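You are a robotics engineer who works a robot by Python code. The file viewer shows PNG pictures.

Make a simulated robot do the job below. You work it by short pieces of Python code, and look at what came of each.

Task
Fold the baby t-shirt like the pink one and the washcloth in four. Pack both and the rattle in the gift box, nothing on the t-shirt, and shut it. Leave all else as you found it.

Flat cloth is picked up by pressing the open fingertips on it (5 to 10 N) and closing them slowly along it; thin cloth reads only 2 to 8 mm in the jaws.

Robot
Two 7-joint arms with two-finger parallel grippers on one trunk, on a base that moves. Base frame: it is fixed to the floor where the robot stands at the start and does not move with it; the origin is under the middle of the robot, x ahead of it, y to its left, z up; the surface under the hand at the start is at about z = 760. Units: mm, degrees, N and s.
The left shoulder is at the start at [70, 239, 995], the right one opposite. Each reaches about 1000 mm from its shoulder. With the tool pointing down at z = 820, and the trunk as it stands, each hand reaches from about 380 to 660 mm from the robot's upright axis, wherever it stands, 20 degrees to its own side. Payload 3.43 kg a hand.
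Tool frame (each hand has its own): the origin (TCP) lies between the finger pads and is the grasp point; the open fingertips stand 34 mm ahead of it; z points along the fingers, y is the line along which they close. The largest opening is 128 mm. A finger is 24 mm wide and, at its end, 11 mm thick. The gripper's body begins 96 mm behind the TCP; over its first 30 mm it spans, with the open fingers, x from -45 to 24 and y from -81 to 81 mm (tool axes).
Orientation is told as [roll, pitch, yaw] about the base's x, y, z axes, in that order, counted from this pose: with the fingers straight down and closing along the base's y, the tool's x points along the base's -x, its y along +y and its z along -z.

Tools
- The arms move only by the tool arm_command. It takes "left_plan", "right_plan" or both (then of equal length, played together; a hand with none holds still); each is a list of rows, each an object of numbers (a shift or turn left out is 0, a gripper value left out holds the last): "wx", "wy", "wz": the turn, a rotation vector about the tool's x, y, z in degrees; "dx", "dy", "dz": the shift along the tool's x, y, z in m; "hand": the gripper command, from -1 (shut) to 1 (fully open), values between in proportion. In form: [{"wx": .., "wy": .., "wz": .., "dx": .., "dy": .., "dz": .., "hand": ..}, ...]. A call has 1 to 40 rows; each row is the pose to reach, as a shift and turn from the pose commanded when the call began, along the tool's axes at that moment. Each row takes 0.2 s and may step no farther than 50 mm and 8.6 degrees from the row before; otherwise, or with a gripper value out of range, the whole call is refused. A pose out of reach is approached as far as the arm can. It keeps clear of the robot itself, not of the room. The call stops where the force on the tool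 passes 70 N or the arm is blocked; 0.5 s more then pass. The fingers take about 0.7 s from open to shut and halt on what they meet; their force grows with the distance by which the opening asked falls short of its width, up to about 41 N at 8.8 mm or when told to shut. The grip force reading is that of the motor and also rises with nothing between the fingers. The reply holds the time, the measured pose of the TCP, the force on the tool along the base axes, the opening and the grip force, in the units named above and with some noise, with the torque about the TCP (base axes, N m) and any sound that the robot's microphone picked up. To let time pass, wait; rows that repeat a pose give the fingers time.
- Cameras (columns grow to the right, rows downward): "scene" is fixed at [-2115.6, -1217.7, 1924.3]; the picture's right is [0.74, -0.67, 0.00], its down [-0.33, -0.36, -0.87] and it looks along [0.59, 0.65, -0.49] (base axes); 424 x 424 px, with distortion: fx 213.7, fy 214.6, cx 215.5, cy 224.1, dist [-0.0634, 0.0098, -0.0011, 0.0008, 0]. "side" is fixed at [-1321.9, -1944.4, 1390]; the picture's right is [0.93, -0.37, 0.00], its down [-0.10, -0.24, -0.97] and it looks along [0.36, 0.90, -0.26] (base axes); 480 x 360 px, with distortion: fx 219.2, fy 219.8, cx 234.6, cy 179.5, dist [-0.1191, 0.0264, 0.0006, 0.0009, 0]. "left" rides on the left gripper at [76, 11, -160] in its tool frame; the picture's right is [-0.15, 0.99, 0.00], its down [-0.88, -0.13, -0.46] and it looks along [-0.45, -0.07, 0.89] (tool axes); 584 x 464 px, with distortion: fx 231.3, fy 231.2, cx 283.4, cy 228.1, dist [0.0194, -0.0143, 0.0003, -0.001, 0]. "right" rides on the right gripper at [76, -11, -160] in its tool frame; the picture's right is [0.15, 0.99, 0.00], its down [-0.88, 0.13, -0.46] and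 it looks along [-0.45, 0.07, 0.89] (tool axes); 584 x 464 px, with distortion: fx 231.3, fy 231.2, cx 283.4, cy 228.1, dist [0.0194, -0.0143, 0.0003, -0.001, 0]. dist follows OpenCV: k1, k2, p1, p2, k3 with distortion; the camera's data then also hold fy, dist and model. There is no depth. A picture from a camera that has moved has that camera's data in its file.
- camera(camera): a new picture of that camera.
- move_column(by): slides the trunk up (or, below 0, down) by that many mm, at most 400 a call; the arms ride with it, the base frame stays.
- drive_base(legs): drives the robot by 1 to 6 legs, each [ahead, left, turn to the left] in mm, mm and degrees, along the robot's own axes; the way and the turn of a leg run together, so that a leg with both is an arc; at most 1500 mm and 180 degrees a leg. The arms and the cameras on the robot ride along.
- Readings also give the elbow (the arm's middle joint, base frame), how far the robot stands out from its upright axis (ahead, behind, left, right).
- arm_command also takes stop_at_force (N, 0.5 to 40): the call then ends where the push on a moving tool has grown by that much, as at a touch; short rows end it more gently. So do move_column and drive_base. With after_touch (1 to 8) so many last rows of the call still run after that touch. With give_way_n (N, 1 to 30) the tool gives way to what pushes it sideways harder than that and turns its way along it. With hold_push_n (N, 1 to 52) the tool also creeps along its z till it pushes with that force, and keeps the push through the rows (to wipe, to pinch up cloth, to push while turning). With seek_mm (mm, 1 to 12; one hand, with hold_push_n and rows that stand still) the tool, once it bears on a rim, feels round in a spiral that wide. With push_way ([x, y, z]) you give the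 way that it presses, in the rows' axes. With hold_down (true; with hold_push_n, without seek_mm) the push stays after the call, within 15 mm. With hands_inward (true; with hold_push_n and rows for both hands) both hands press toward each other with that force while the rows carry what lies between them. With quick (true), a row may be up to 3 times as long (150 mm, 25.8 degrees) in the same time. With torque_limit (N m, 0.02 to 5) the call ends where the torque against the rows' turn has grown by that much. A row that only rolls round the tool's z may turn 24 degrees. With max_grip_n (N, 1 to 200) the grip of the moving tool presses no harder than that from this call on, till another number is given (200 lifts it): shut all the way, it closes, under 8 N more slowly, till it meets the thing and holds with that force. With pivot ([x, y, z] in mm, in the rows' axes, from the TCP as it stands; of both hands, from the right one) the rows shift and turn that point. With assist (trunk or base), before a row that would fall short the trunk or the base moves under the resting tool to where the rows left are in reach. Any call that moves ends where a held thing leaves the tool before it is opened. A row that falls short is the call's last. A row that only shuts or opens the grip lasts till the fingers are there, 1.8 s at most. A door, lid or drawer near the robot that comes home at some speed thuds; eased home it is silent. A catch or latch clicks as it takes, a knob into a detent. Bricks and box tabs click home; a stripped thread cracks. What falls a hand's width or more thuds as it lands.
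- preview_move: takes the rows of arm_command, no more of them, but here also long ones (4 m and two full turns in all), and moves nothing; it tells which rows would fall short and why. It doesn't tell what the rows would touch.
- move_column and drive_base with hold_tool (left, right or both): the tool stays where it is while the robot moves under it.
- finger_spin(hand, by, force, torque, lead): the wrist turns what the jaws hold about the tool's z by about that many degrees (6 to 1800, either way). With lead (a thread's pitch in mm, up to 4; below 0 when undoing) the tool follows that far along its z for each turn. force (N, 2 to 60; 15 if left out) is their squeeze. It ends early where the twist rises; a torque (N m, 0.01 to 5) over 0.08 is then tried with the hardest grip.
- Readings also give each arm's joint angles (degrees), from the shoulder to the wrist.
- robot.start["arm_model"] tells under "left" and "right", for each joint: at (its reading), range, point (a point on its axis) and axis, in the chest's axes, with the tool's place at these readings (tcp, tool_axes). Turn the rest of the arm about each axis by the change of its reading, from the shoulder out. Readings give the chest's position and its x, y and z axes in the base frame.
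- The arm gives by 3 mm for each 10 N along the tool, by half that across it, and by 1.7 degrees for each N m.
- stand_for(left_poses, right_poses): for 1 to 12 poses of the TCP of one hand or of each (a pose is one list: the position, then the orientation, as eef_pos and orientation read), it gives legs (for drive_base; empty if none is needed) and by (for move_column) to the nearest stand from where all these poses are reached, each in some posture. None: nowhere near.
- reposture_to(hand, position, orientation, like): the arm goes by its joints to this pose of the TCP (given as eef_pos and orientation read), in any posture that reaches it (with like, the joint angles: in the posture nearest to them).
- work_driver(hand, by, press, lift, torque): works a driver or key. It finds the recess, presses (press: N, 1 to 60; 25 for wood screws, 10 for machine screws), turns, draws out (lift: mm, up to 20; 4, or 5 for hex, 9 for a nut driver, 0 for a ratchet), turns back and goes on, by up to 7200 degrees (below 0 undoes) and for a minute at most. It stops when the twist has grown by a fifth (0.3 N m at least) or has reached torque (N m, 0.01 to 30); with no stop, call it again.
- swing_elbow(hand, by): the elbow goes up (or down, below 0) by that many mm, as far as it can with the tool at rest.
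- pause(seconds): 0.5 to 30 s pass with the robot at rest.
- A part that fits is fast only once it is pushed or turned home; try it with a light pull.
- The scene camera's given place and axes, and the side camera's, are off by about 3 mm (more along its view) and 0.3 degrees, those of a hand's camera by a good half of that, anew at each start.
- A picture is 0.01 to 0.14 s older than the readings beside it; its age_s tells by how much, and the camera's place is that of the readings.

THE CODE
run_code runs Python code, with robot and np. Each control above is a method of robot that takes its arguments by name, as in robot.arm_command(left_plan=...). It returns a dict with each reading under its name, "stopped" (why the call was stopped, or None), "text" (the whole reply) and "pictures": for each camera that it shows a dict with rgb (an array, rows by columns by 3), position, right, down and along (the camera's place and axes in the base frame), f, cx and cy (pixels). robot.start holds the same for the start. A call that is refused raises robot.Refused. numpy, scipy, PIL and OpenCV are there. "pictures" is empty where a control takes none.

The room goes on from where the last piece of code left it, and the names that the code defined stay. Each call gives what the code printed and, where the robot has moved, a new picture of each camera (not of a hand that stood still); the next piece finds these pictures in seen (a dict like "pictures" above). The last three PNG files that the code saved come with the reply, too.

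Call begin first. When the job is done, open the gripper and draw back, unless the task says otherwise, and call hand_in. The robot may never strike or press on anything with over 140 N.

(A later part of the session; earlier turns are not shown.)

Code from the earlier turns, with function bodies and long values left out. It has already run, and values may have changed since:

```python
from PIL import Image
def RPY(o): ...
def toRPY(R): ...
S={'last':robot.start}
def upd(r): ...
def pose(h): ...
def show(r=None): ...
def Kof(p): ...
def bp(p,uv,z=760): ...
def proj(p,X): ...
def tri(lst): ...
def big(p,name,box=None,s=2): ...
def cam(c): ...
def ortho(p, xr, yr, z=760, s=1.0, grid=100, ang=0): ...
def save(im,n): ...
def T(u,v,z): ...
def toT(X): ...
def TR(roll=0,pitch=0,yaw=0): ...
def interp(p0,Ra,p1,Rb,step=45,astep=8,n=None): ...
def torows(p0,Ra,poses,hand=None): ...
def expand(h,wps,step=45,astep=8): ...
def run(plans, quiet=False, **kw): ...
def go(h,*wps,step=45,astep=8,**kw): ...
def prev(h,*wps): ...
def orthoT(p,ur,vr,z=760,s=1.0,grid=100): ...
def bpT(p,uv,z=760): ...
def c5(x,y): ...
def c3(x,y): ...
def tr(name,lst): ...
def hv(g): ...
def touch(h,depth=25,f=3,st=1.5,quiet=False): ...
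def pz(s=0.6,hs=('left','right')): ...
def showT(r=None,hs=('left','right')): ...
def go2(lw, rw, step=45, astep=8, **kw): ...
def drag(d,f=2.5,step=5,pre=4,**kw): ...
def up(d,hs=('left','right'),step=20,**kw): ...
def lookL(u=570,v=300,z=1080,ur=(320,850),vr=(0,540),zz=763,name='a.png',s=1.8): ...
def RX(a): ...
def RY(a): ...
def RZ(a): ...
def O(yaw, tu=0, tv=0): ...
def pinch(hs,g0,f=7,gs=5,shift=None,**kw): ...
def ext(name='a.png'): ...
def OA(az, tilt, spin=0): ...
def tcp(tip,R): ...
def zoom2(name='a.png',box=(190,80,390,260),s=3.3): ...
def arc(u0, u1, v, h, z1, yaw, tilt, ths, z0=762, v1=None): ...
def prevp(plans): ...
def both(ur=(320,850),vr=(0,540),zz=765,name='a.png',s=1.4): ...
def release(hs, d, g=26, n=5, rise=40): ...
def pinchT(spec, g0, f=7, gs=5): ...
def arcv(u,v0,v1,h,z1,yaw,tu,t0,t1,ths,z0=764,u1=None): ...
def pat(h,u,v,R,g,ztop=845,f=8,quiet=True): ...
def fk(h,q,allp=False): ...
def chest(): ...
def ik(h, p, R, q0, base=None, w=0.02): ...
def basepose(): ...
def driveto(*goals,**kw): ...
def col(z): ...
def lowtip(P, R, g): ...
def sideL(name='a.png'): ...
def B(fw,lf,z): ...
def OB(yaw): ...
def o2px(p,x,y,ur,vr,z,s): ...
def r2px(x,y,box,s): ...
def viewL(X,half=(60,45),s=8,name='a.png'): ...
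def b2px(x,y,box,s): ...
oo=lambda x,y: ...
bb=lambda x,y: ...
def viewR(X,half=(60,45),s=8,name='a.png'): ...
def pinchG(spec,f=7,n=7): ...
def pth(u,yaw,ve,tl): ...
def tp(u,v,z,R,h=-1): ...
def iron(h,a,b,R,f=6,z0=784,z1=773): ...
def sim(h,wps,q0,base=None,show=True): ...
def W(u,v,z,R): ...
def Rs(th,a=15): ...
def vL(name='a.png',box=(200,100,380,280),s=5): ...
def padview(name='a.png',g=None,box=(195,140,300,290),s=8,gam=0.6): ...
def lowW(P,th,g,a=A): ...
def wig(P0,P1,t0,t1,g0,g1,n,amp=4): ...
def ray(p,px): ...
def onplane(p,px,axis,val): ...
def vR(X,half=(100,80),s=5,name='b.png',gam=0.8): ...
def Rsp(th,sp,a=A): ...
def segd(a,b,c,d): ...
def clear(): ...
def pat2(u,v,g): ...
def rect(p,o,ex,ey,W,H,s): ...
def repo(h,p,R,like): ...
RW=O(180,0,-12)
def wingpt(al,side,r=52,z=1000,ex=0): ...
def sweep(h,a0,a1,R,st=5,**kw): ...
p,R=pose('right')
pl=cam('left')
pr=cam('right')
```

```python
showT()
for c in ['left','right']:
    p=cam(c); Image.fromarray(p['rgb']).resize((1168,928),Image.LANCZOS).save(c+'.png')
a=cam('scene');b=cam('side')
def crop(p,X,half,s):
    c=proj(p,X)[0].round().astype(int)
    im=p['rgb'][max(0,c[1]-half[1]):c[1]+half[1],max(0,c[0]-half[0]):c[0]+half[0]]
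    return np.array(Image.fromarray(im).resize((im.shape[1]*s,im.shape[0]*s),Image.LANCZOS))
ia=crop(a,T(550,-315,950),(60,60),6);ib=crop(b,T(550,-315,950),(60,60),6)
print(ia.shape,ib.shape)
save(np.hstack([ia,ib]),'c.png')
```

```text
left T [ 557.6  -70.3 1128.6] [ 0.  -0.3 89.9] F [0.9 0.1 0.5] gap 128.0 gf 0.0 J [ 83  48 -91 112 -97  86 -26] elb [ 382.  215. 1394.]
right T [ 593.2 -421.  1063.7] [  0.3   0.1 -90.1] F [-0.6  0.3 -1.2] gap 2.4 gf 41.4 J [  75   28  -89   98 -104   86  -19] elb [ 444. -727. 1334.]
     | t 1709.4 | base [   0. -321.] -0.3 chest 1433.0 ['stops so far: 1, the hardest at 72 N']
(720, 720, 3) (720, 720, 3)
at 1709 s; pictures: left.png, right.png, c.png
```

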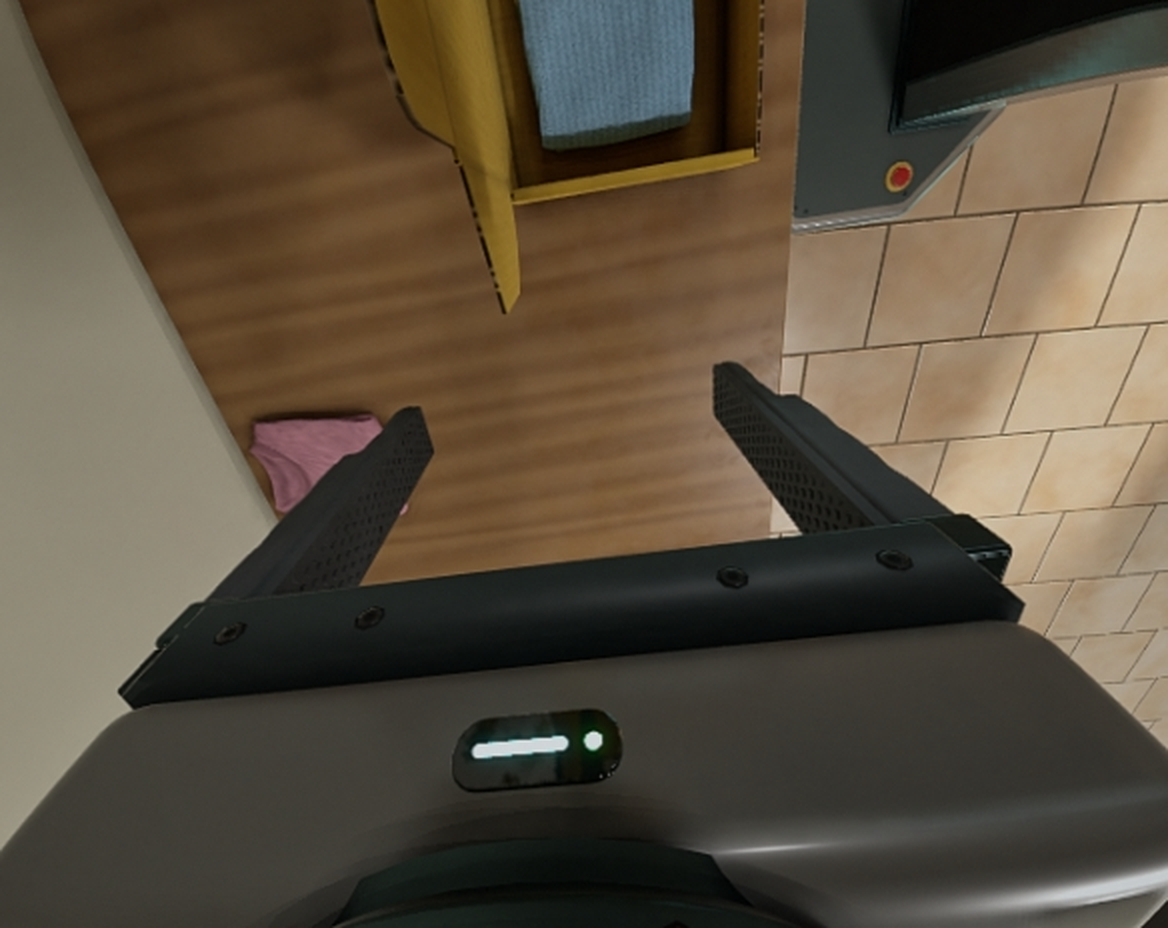

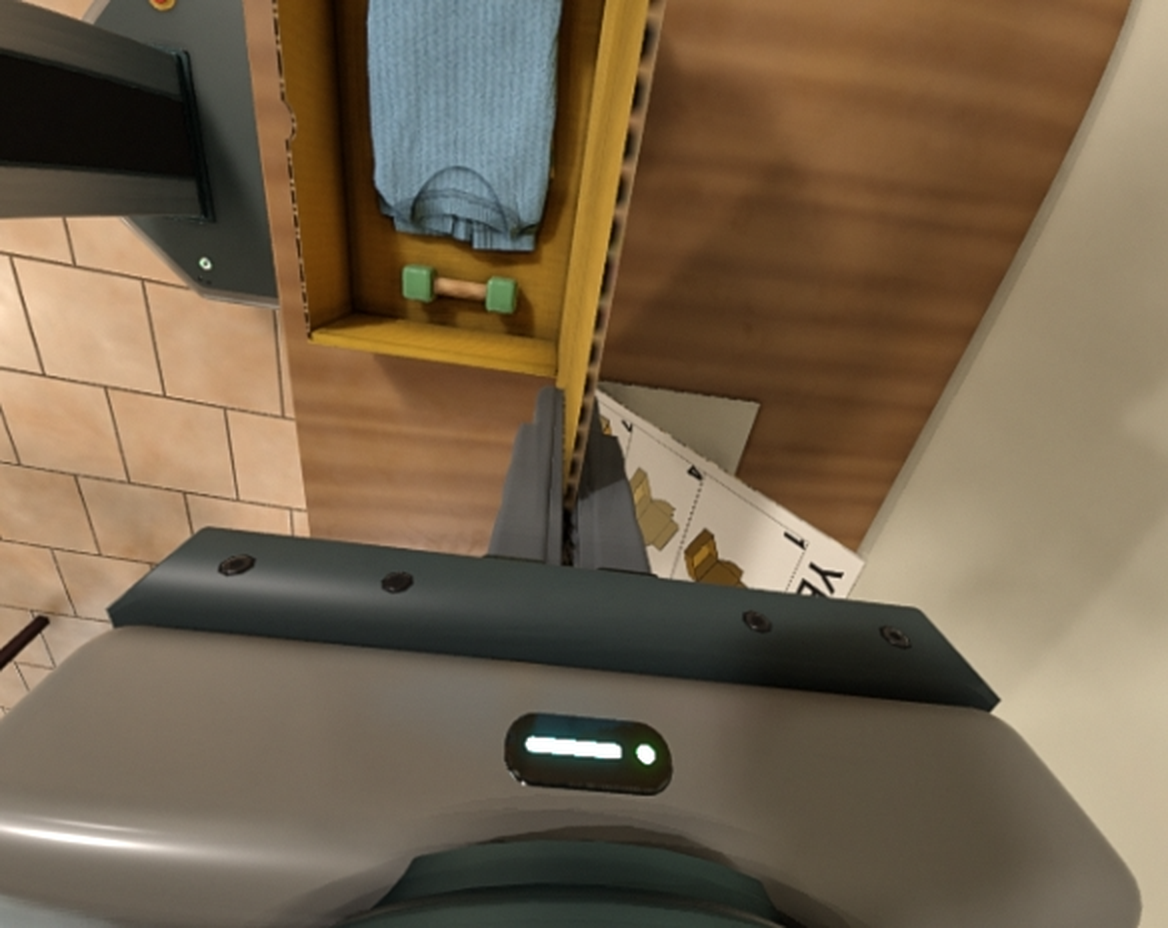

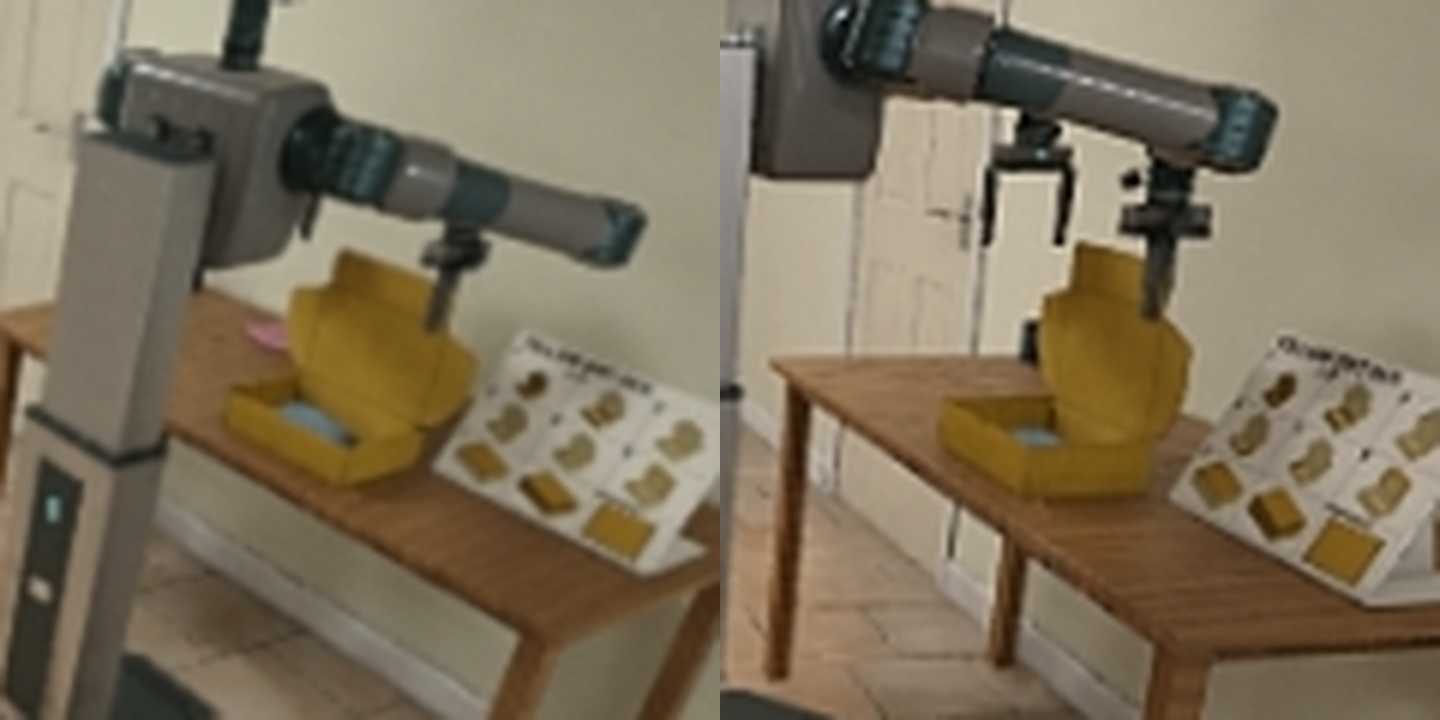

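```python
CR={1:np.array([592.5,-180.5]),-1:np.array([592.5,-451.5])}
def gp(al,side,r=50,z=1003,h=-1,c=None):
    a=np.radians(al);d=np.array([-np.sin(a),side*np.cos(a)])
    c=(CR[side] if c is None else c)+r*d
    return tp(c[0],c[1],z,O(side*(90+al)),h)
q=sim('left',[gp(a,1)[:2] for a in (4,45,90,135,150)],S['last']['left_joint angles'])
go('left',gp(4,1,z=1070,h=hv(40)),step=25)
go('left',gp(4,1,z=1003,h=hv(40)),step=10,stop_at_force=5)
p=cam('left'); Image.fromarray(p['rgb']).resize((1168,928),Image.LANCZOS).save('left.png')
```

```text
[ 589. -131. 1037.] [  75   37  -93  100 -104   80  -21] err 0.0 elb [ 420.  155. 1338.] wr [ 589. -131. 1273.]
[ 557. -145. 1037.] [  72   37  -90  106 -107   84   25] err 0.0 elb [ 413.  157. 1321.] wr [ 557. -145. 1273.]
[ 542. -180. 1037.] [  68   34  -86  108 -110   88   74] err 0.0 elb [ 419.  134. 1295.] wr [ 542. -180. 1273.]
[ 557. -216. 1037.] [  65   28  -80  103 -112   92  118] err 0.0 elb [ 429.   97. 1271.] wr [ 557. -216. 1273.]
[ 568. -224. 1037.] [  64   27  -78  101 -113   94  131] err 0.0 elb [ 431.   86. 1264.] wr [ 567. -224. 1273.]
left T [ 589.9 -131.2 1106.4] [ 0.1  0.2 94. ] F [-0.3  0.1  0.5] gap 40.4 gf 0.1 J [ 81  39 -91 104 -99  85 -20] elb [ 419.  162. 1379.]
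     | t 1710.6 | base [   0. -321.] -0.3 chest 1433.5 ['stops so far: 1, the hardest at 72 N']
left T [ 589.  -131.2 1036.4] [ 0.   0.3 93.9] F [0.1 0.1 0. ] gap 40.4 gf 0.0 J [  76   38  -94  101 -104   80  -21] elb [ 415.  156. 1342.]
     | t 1713.9 | base [   0. -321.] -0.3 chest 1430.8 ['stops so far: 1, the hardest at 72 N']
at 1714 s; pictures: scene, left, side, left.png
```

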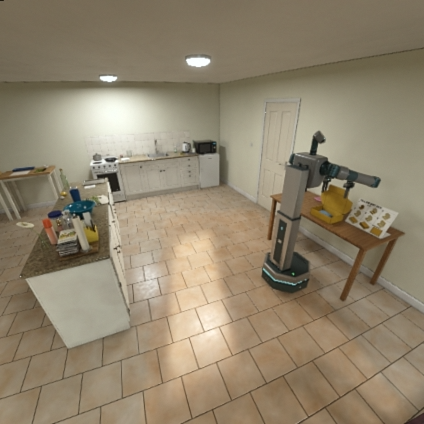

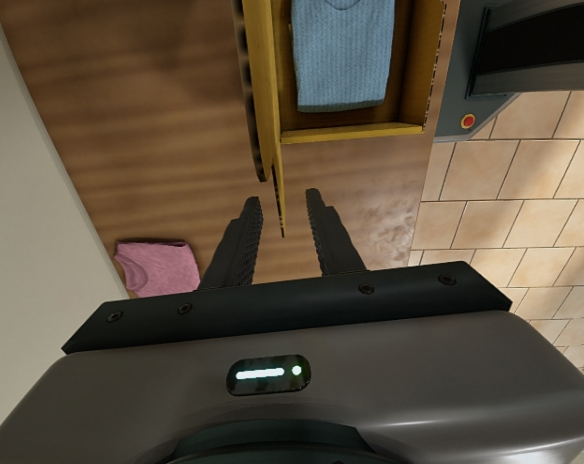

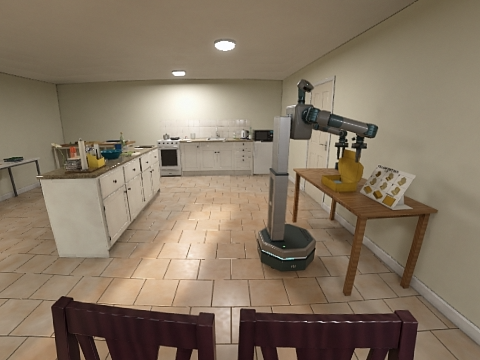

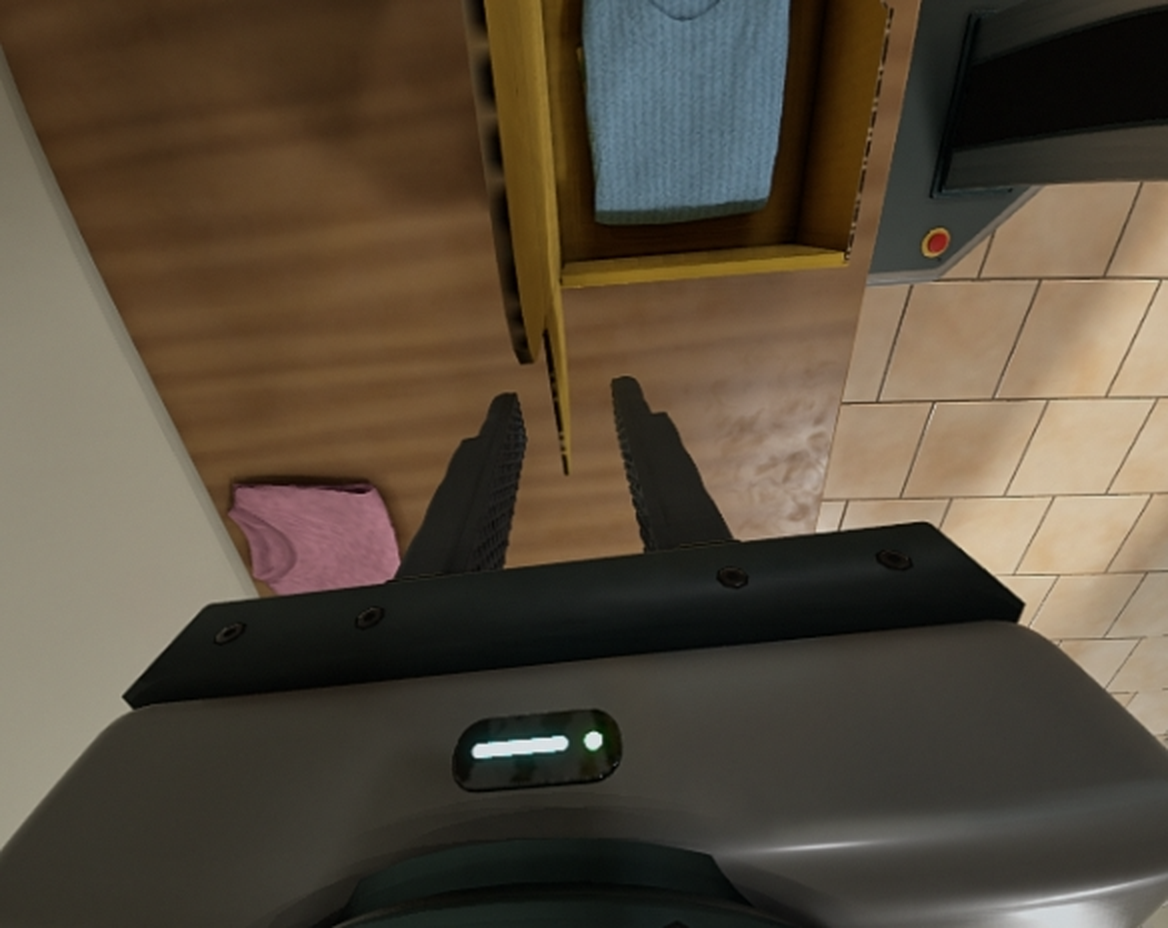

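```python
def ft():
    r=upd(robot.pause(seconds=0.6))
    for h in ('left','right'):
        k=[x for x in r if x.startswith(h+'_mean')]
        F=toT(r[k[0]]) if k else toT(r[h+'_contact_force'])
        print('  ',h,'F',np.round(F,1),'M',np.round(toT(r[h+'_torque']),2),'gap',r[h+'_finger_gap'],'p',np.round(toT(r[h+'_eef_pos']),1))
def wturn(h,a0,a1,r=50,z=1003,st=5,c=None,**kw):
    side=1 if h=='left' else -1
    n=int(np.ceil(abs(a1-a0)/st))
    rows=[gp(a,side,r,z,-1,c) for a in np.linspace(a0,a1,n+1)[1:]]
    rr=run({h:rows},quiet=True,**kw)
    print('->',a1,rr['stopped']);ft();return rr
ft()
run({'left':[gp(3,1,h=hv(g)) for g in (30,20,12,6)]+[gp(3,1)]*4})
ft()
wturn('left',3,15);wturn('left',15,30)
p=cam('left'); Image.fromarray(p['rgb']).resize((1168,928),Image.LANCZOS).save('left.png')
```

```text
left F [-0.1  0.2  0.2] M [-0.02  0.04  0.02] gap 40.4 p [ 588.8 -131.3 1036.2]
   right F [0.2 0.3 0.1] M [-0.14 -0.01 -0.06] gap 2.4 p [ 593.2 -421.2 1063.7]
left T [ 590.8 -129.9 1036.8] [-0.1 -0.3 92.8] F [1.1 1.  0.5] gap 1.7 gf 40.4 J [  76   38  -94  101 -104   80  -22] elb [ 419.  155. 1346.]
     | t 1716.7 | base [   0. -321.] -0.3 chest 1430.8 ['stops so far: 1, the hardest at 72 N']
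   left F [ 0.3  0.4 -0. ] M [-0.01 -0.03 -0.02] gap 1.7 p [ 590.8 -129.9 1036.8]
   right F [-0.2  0.3  0.1] M [-0.13  0.01  0.06] gap 2.4 p [ 593.1 -421.1 1063.7]
-> 15 None
   left F [-0.4  1.6  0.6] M [-0.04 -0.02 -0.14] gap 1.7 p [ 578.8 -132.8 1036.3]
   right F [ 0.  -1.4 -0.1] M [-0.09  0.06  0.18] gap 2.3 p [ 592.6 -422.8 1062.8]
-> 30 None
   left F [ 0.5  1.9 -0.9] M [ 0.31  0.06 -0.12] gap 1.7 p [ 567.1 -136.7 1037.8]
   right F [-0.6 -1.4  0.5] M [-0.12  0.04  0.24] gap 2.3 p [ 592.4 -422.7 1062.9]
at 1721 s; pictures: scene, left, side, left.png
```

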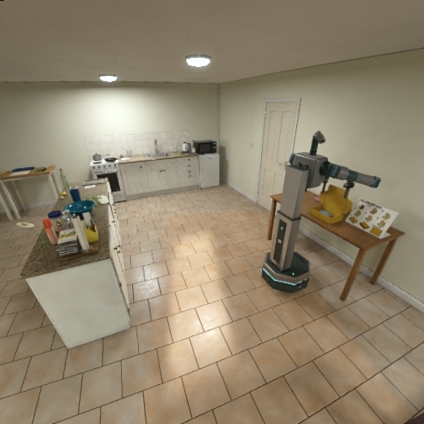

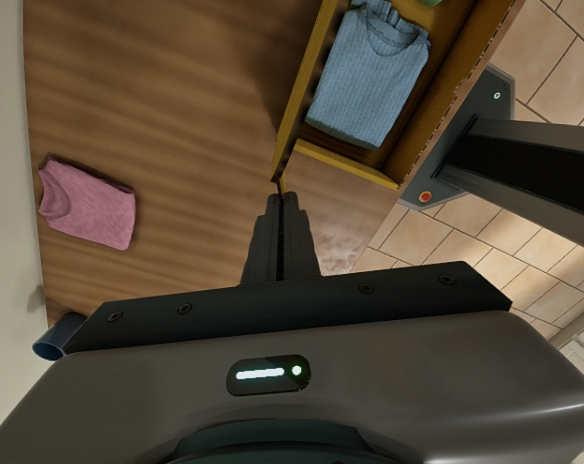

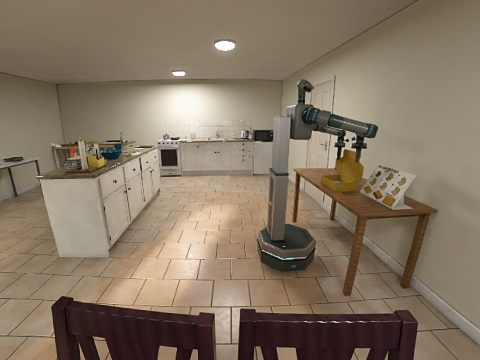

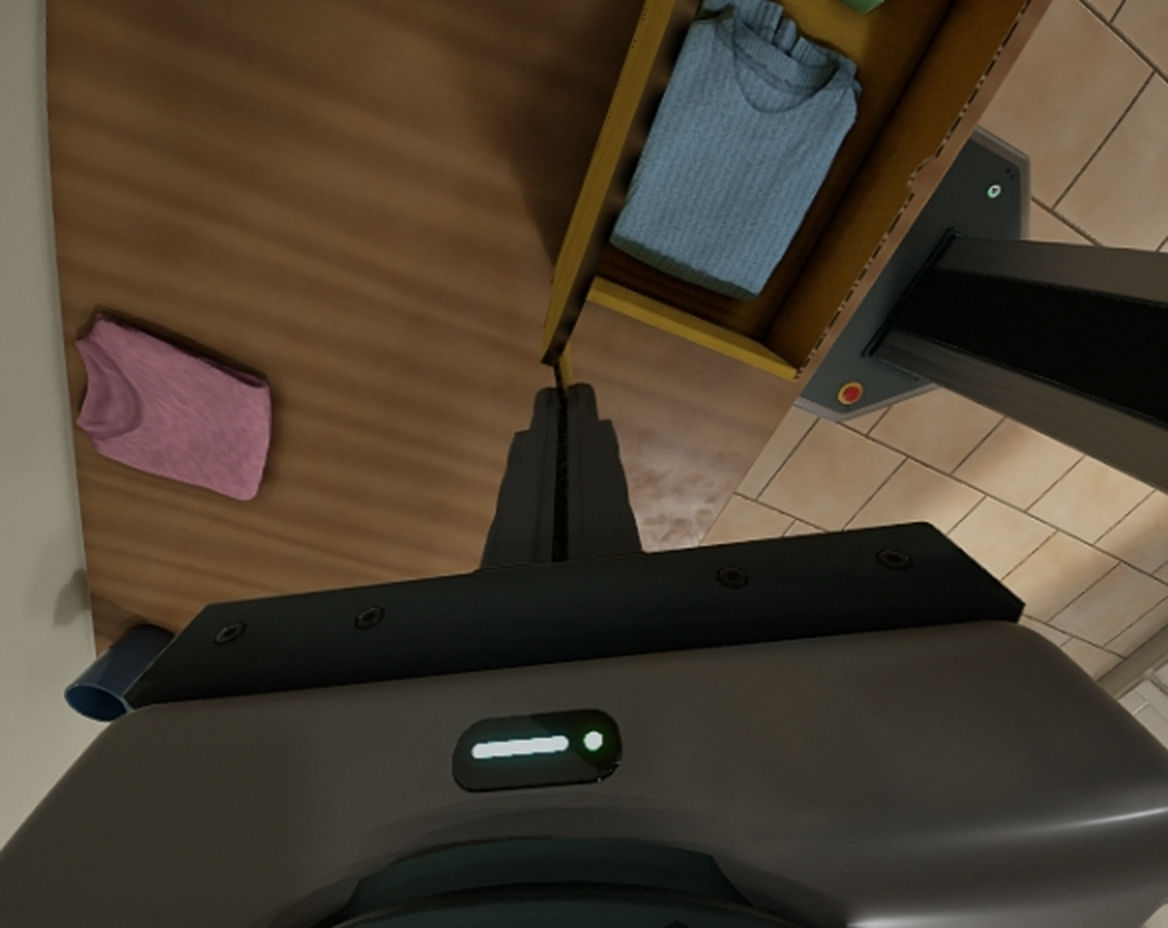

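```python
def fmax():
    r=S['last'];return max(np.linalg.norm(r[h+'_contact_force']) for h in ('left','right'))
a=30
for b in (45,60,75,90,105,120):
    rr=wturn('left',a,b);a=b
    if rr['stopped'] or fmax()>10: break
p=cam('left'); Image.fromarray(p['rgb']).resize((1168,928),Image.LANCZOS).save('left.png')
p=cam('right'); Image.fromarray(p['rgb']).resize((1168,928),Image.LANCZOS).save('right.png')
```

```text
-> 45 None
   left F [ 0.2  3.3 -0.3] M [ 0.2  -0.04 -0.04] gap 1.7 p [ 557.9 -145.5 1036.6]
   right F [ 0.3 -3.3  0.1] M [-0.1  -0.03  0.24] gap 2.3 p [ 592.8 -422.1 1062.1]
-> 60 None
   left F [0.9 4.5 0. ] M [ 0.19 -0.    0.04] gap 1.7 p [ 549.9 -155.9 1037.5]
   right F [-0.6 -4.4  0.5] M [-0.1  -0.03  0.29] gap 2.3 p [ 592.7 -422.4 1062.1]
-> 75 None
   left F [ 1.6  5.2 -0. ] M [ 0.05 -0.07  0.11] gap 1.7 p [ 543.7 -166.1 1037.7]
   right F [-1.  -4.4  0.8] M [-0.08  0.04  0.42] gap 2.3 p [ 592.4 -422.4 1062.1]
-> 90 None
   left F [1.4 7.7 0. ] M [ 0.17 -0.09  0.22] gap 1.7 p [ 542.3 -179.2 1037.4]
   right F [-0.9 -7.6  1.1] M [-0.05  0.    0.36] gap 2.3 p [ 592.4 -424.9 1062.8]
-> 105 None
   left F [ 0.4 11.9  2.5] M [ 0.15 -0.03  0.43] gap 1.8 p [ 544.6 -192.3 1037.8]
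   right F [ -1.1 -10.    1. ] M [0.02 0.03 0.37] gap 2.3 p [ 592.8 -424.8 1062.9]
at 1730 s; pictures: scene, left, side, left.png, right.png
```

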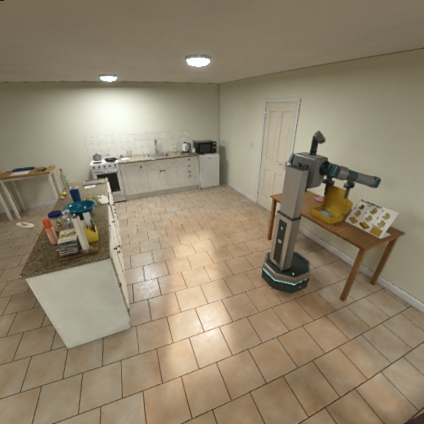

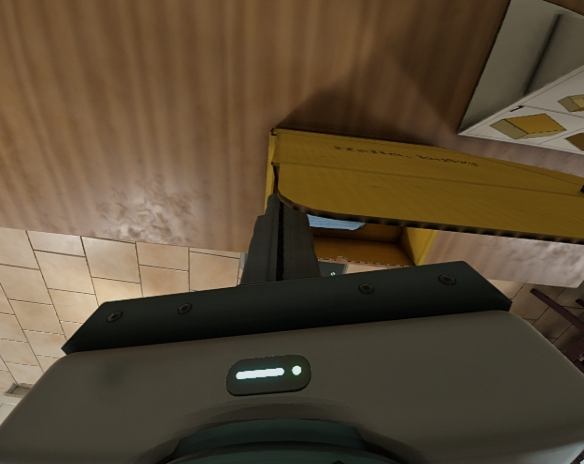

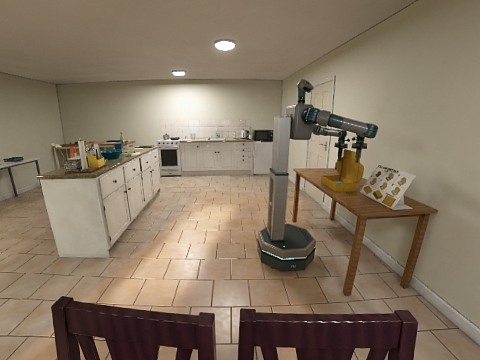

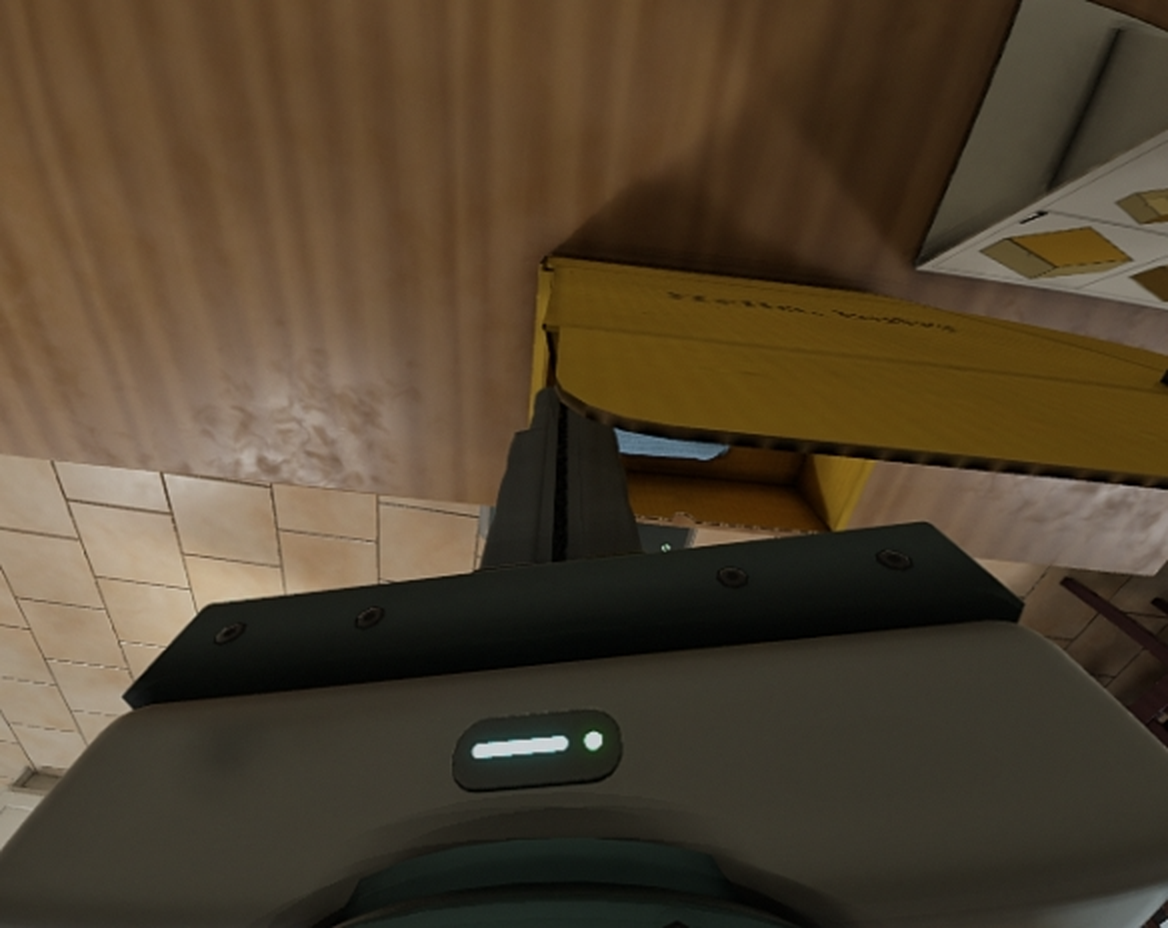

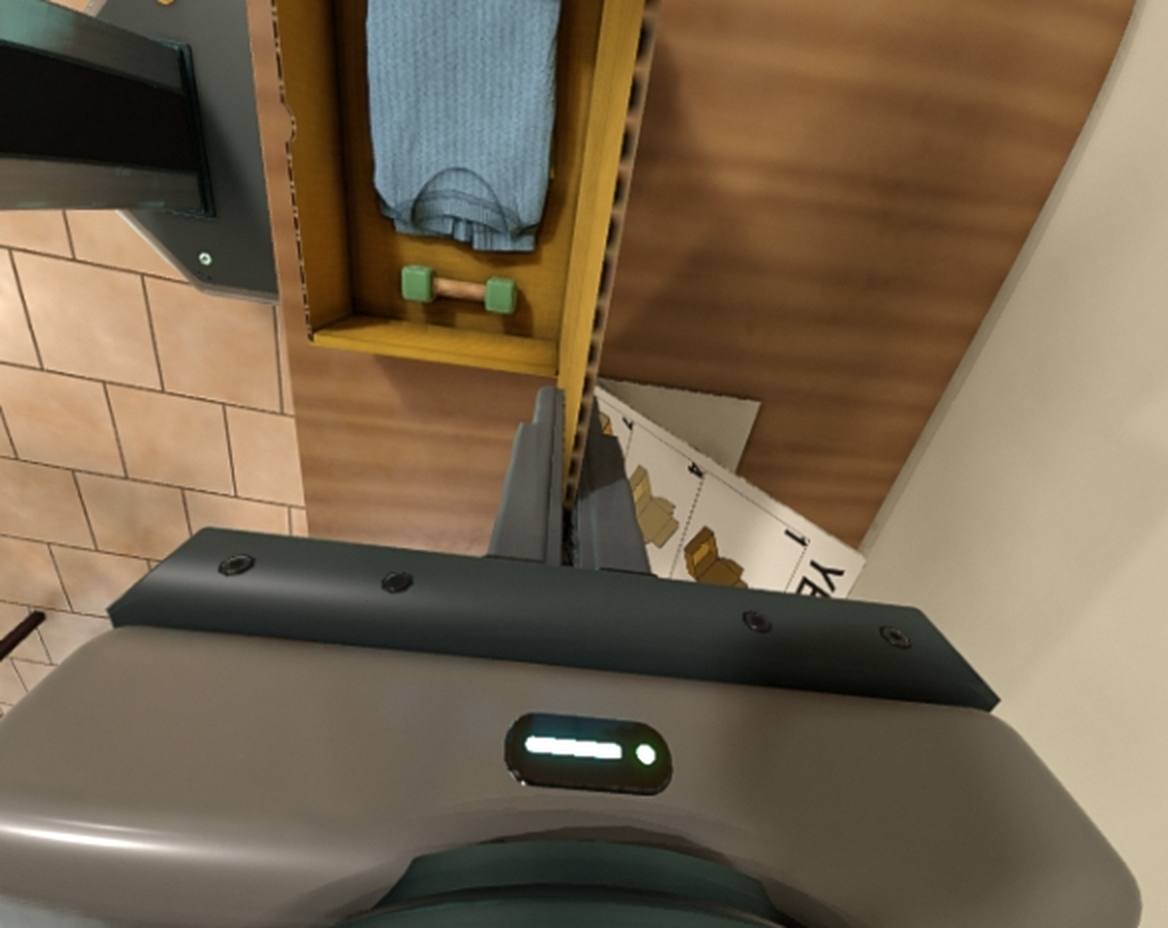

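```python
CR[1]=np.array([592.5,-177.0])
a=104
for b in (105,115,125,132):
    rr=wturn('left',a,b);a=b
    if rr['stopped'] or fmax()>12: break
p=cam('left'); Image.fromarray(p['rgb']).resize((1168,928),Image.LANCZOS).save('left.png')
```

```text
-> 105 None
   left F [0.8 8.1 4.6] M [0.16 0.06 0.29] gap 1.7 p [ 544.2 -191.8 1037.7]
   right F [-1.4 -8.4  0.7] M [-0.04 -0.    0.39] gap 2.3 p [ 592.5 -424.8 1062.9]
-> 115 None
   left F [0.7 7.6 3.8] M [-0.    0.01  0.2 ] gap 1.7 p [ 547.  -198.  1037.7]
   right F [-1.1 -8.1  0.8] M [-0.05 -0.04  0.38] gap 2.3 p [ 592.7 -424.7 1062.9]
-> 125 None
   left F [-0.   7.9  6.6] M [ 0.   -0.01  0.12] gap 1.7 p [ 551.7 -205.8 1038.2]
   right F [-1.2 -8.1  0.7] M [-0.02  0.03  0.39] gap 2.3 p [ 592.4 -424.7 1062.9]
-> 132 None
   left F [-0.1  8.6  8.8] M [ 0.2  -0.09  0.18] gap 1.7 p [ 554.6 -210.8 1036.6]
   right F [-0.4 -8.7  0.4] M [-0.07  0.04  0.36] gap 2.3 p [ 592.6 -424.8 1062.9]
at 1735 s; pictures: scene, left, side, left.png
```

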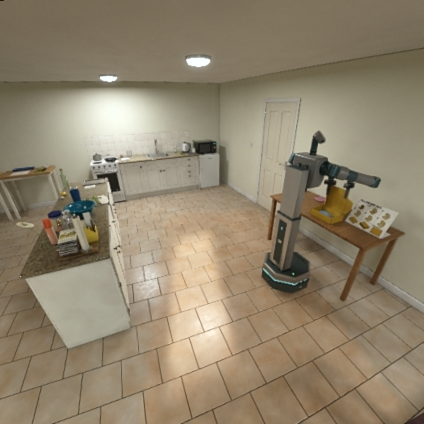

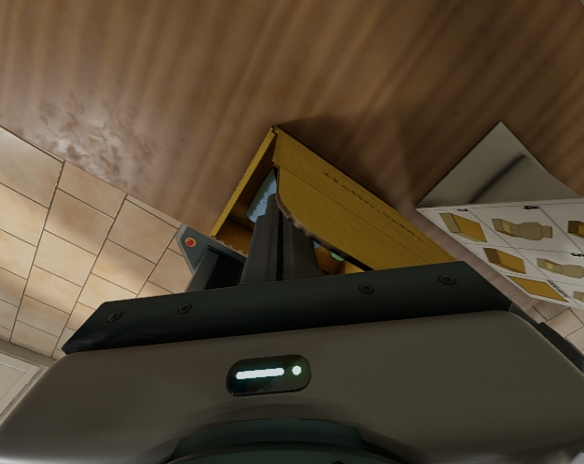

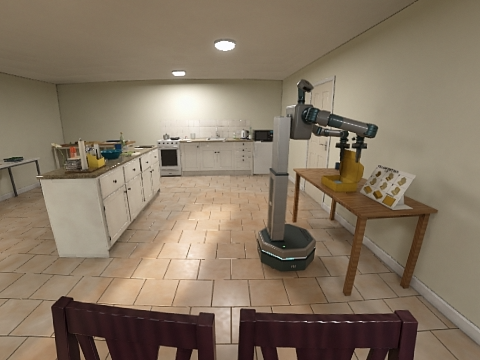

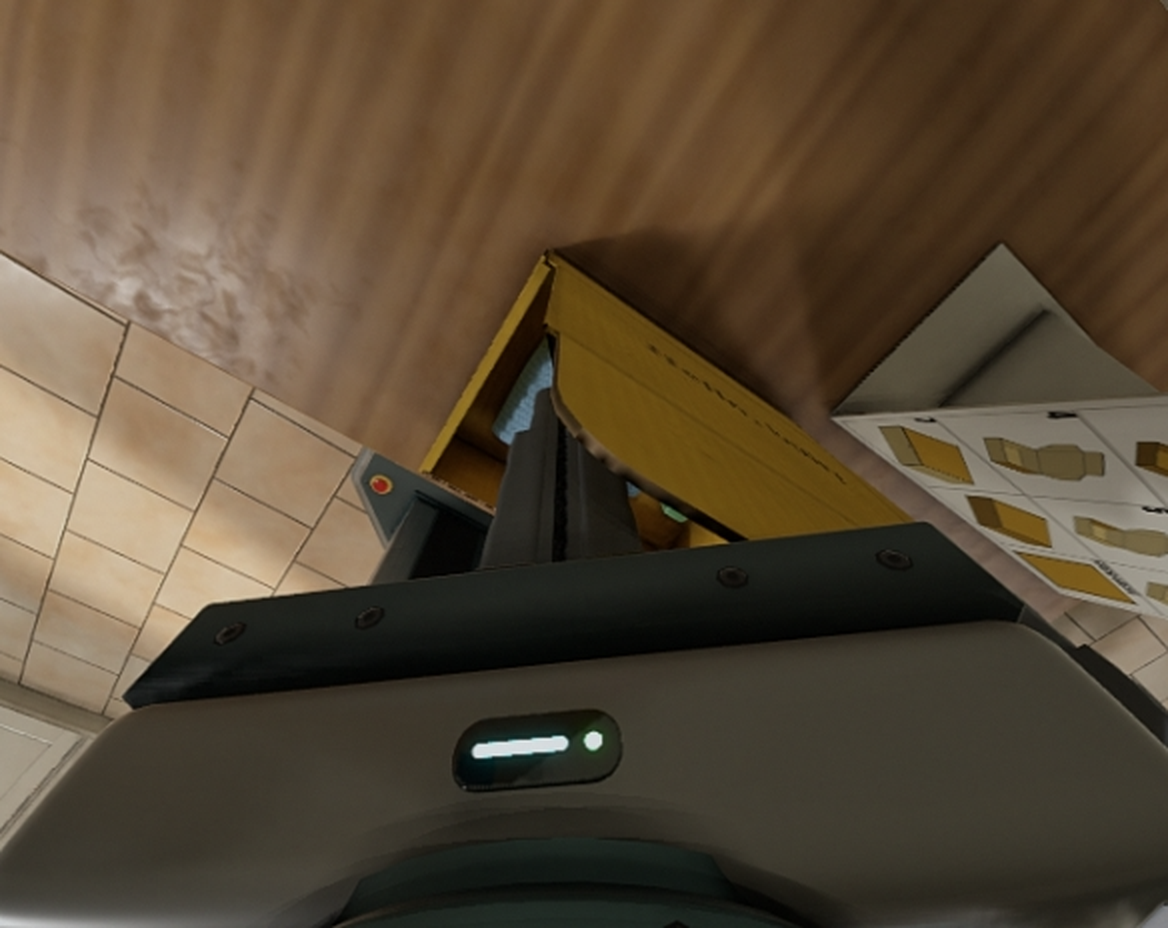

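```python
upd(robot.pause(seconds=2))
wturn('left',132,110,z=1004);wturn('left',110,95,z=1004)
run({'left':[gp(95,1,z=1004,h=hv(g)) for g in (8,16,26,36,44,44,44)]})
ft()
pl=cam('left'); Image.fromarray(pl['rgb'][100:320,170:400]).resize((920,880),Image.LANCZOS).save('left.png')
```

```text
-> 110 None
   left F [0.5 5.3 6.3] M [ 0.17 -0.09  0.21] gap 1.7 p [ 545.9 -194.2 1037.6]
   right F [-1.2 -7.   1.3] M [-0.08  0.04  0.33] gap 2.3 p [ 592.5 -424.4 1063.1]
-> 95 None
   left F [1.2 2.8 3.2] M [ 0.02 -0.04  0.14] gap 1.7 p [ 542.8 -182.1 1036.5]
   right F [-1.1 -5.5  1.2] M [-0.17 -0.02  0.35] gap 2.3 p [ 592.5 -423.4 1062.9]
left T [ 542.2 -182.1 1036.7] [  -0.1   -0.3 -175.8] F [ 0.6 -0.  -0.3] gap 43.7 gf 0.2 J [  69   34  -86  108 -109   88   79] elb [ 418.  131. 1299.]
     | t 1742.7 | base [   0. -321.] -0.3 chest 1430.8 ['stops so far: 1, the hardest at 72 N']
   left F [-0.1 -0.1 -0. ] M [ 0.03 -0.01 -0.02] gap 43.7 p [ 542.2 -182.1 1036.6]
   right F [0.3 0.3 0.3] M [ 0.21 -0.04  0.04] gap 2.2 p [ 592.3 -421.6 1063.4]
at 1743 s; pictures: scene, left, side, left.png
```

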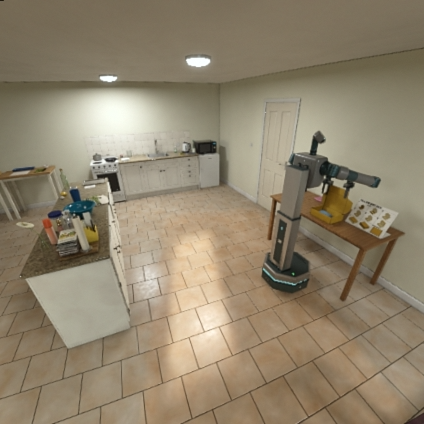

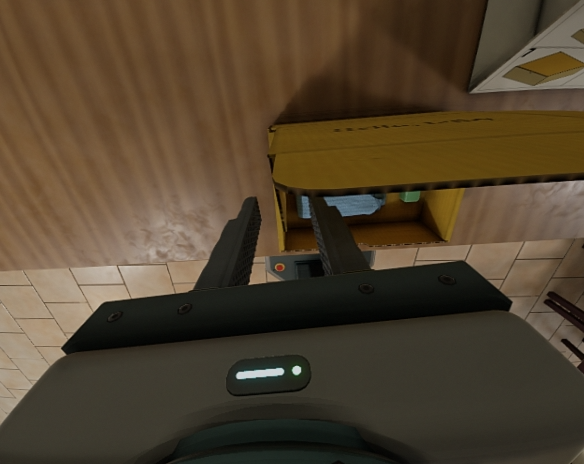

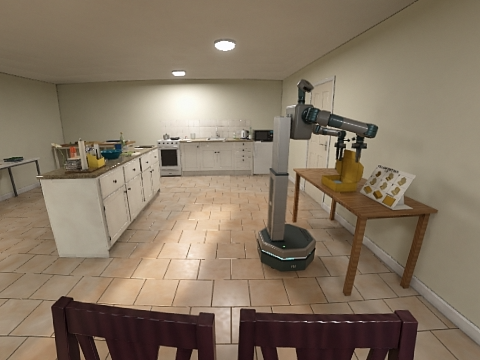

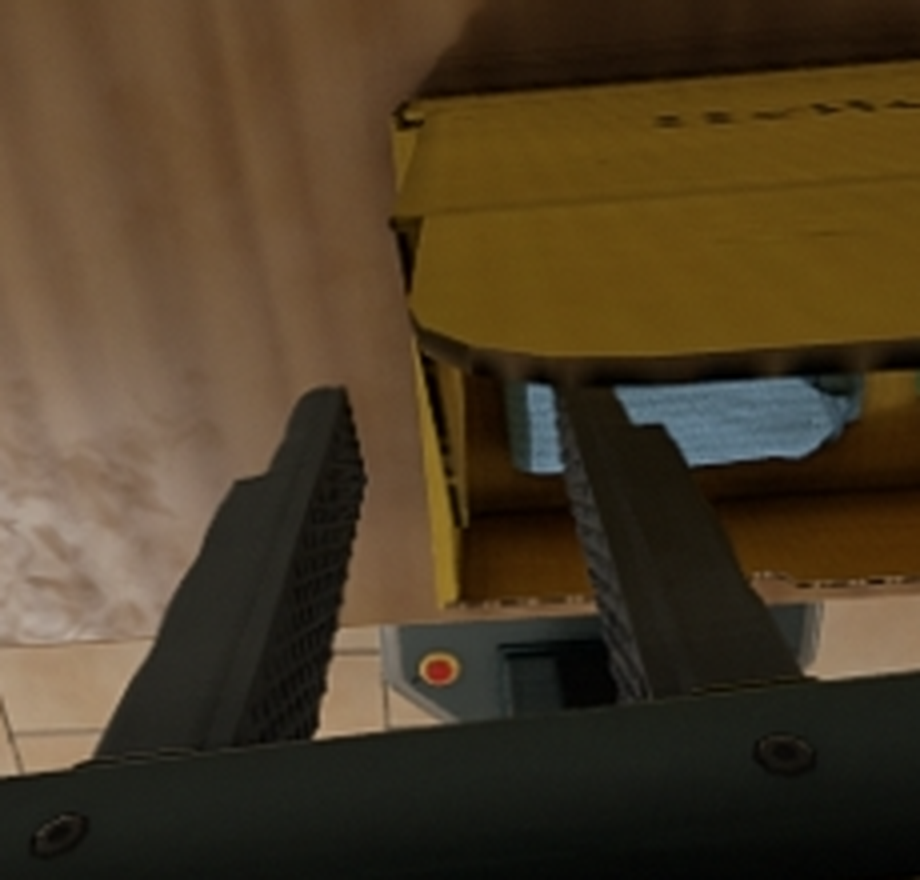

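```python
def px(x,y,x0=170,y0=100,s=4): return (x0+(x+.5)/s-.5,y0+(y+.5)/s-.5)
print('crease top',onplane(pl,px(400,228),2,1040), 'tip top',onplane(pl,px(460,525),2,1015))
print('lid corner',onplane(pl,px(392,220),2,1046))
print('wall outer back',onplane(pl,px(393,118),2,842),'wall outer front',onplane(pl,px(443,605),2,842),'inner front',onplane(pl,px(459,603),2,842))
```

```text
crease top [ 591.82780429 -177.30912022 1040.        ] tip top [ 522.69554627 -182.28957769 1015.        ]
lid corner [ 594.19375822 -176.61350268 1046.        ]
wall outer back [ 594.18627036 -164.49181102  842.        ] wall outer front [ 389.59838305 -165.68681358  842.        ] inner front [ 390.14014588 -173.02048814  842.        ]
at 1743 s; pictures: none, as the robot has not moved
```

```python
p,R=pose('left')
go('left',(p+[0,0,50],R),step=20)
go('left',tp(520,-130,1090,O(185),hv(44)),step=25)
go('left',tp(540,-100,1135,O(90),hv(40)))
p,R=pose('right')
run({'right':[(p,R,hv(g)) for g in (8,16,26,36,40,40)]})
go('right',tp(592.5,-502,1060,O(-90),hv(40)),step=20,stop_at_force=5)
pr=cam('right'); Image.fromarray(pr['rgb']).resize((1168,928),Image.LANCZOS).save('right.png')
```

```text
left T [ 542.6 -180.6 1086.7] [   0.    -0.3 -175.8] F [-0.5  0.4 -0.5] gap 43.7 gf 0.0 J [  73   35  -84  111 -105   92   80] elb [ 423.  138. 1320.]
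     | t 1744.6 | base [   0. -321.] -0.3 chest 1430.8 ['stops so far: 1, the hardest at 72 N']
left T [ 519.7 -131.3 1123. ] [   0.1   -0.2 -175. ] F [-0.1 -1.2 -0.3] gap 43.7 gf 0.0 J [  75   42  -82  118 -101   93   80] elb [ 395.  187. 1353.]
     | t 1745.8 | base [   0. -321.] -0.3 chest 1433.1 ['stops so far: 1, the hardest at 72 N']
left T [ 540.9 -100.2 1170.3] [ 0.1  0.  90.1] F [-0.1 -0.3  0.2] gap 39.6 gf 0.1 J [ 82  46 -83 116 -94  94 -20] elb [ 392.  207. 1393.]
     | t 1748.7 | base [   0. -321.] -0.3 chest 1430.2 ['stops so far: 1, the hardest at 72 N']
right T [ 592.4 -421.6 1063.6] [  0.6   0.  -90.1] F [ 0.2  0.4 -0.3] gap 39.8 gf 0.1 J [  76   28  -89   99 -104   86  -19] elb [ 447. -728. 1332.]
     | t 1751.0 | base [   0. -321.] -0.3 chest 1430.2 ['stops so far: 1, the hardest at 72 N']
right T [ 592.2 -500.4 1093. ] [ -0.2  -0.1 -90.1] F [-0.1  0.6  0.7] gap 39.8 gf 0.1 J [  78   37  -88  102 -101   87  -25] elb [ 417. -791. 1360.]
     | t 1755.7 | base [   0. -321.] -0.3 chest 1433.6 ['stops so far: 1, the hardest at 72 N']
at 1756 s; pictures: scene, right, left, side, right.png
```

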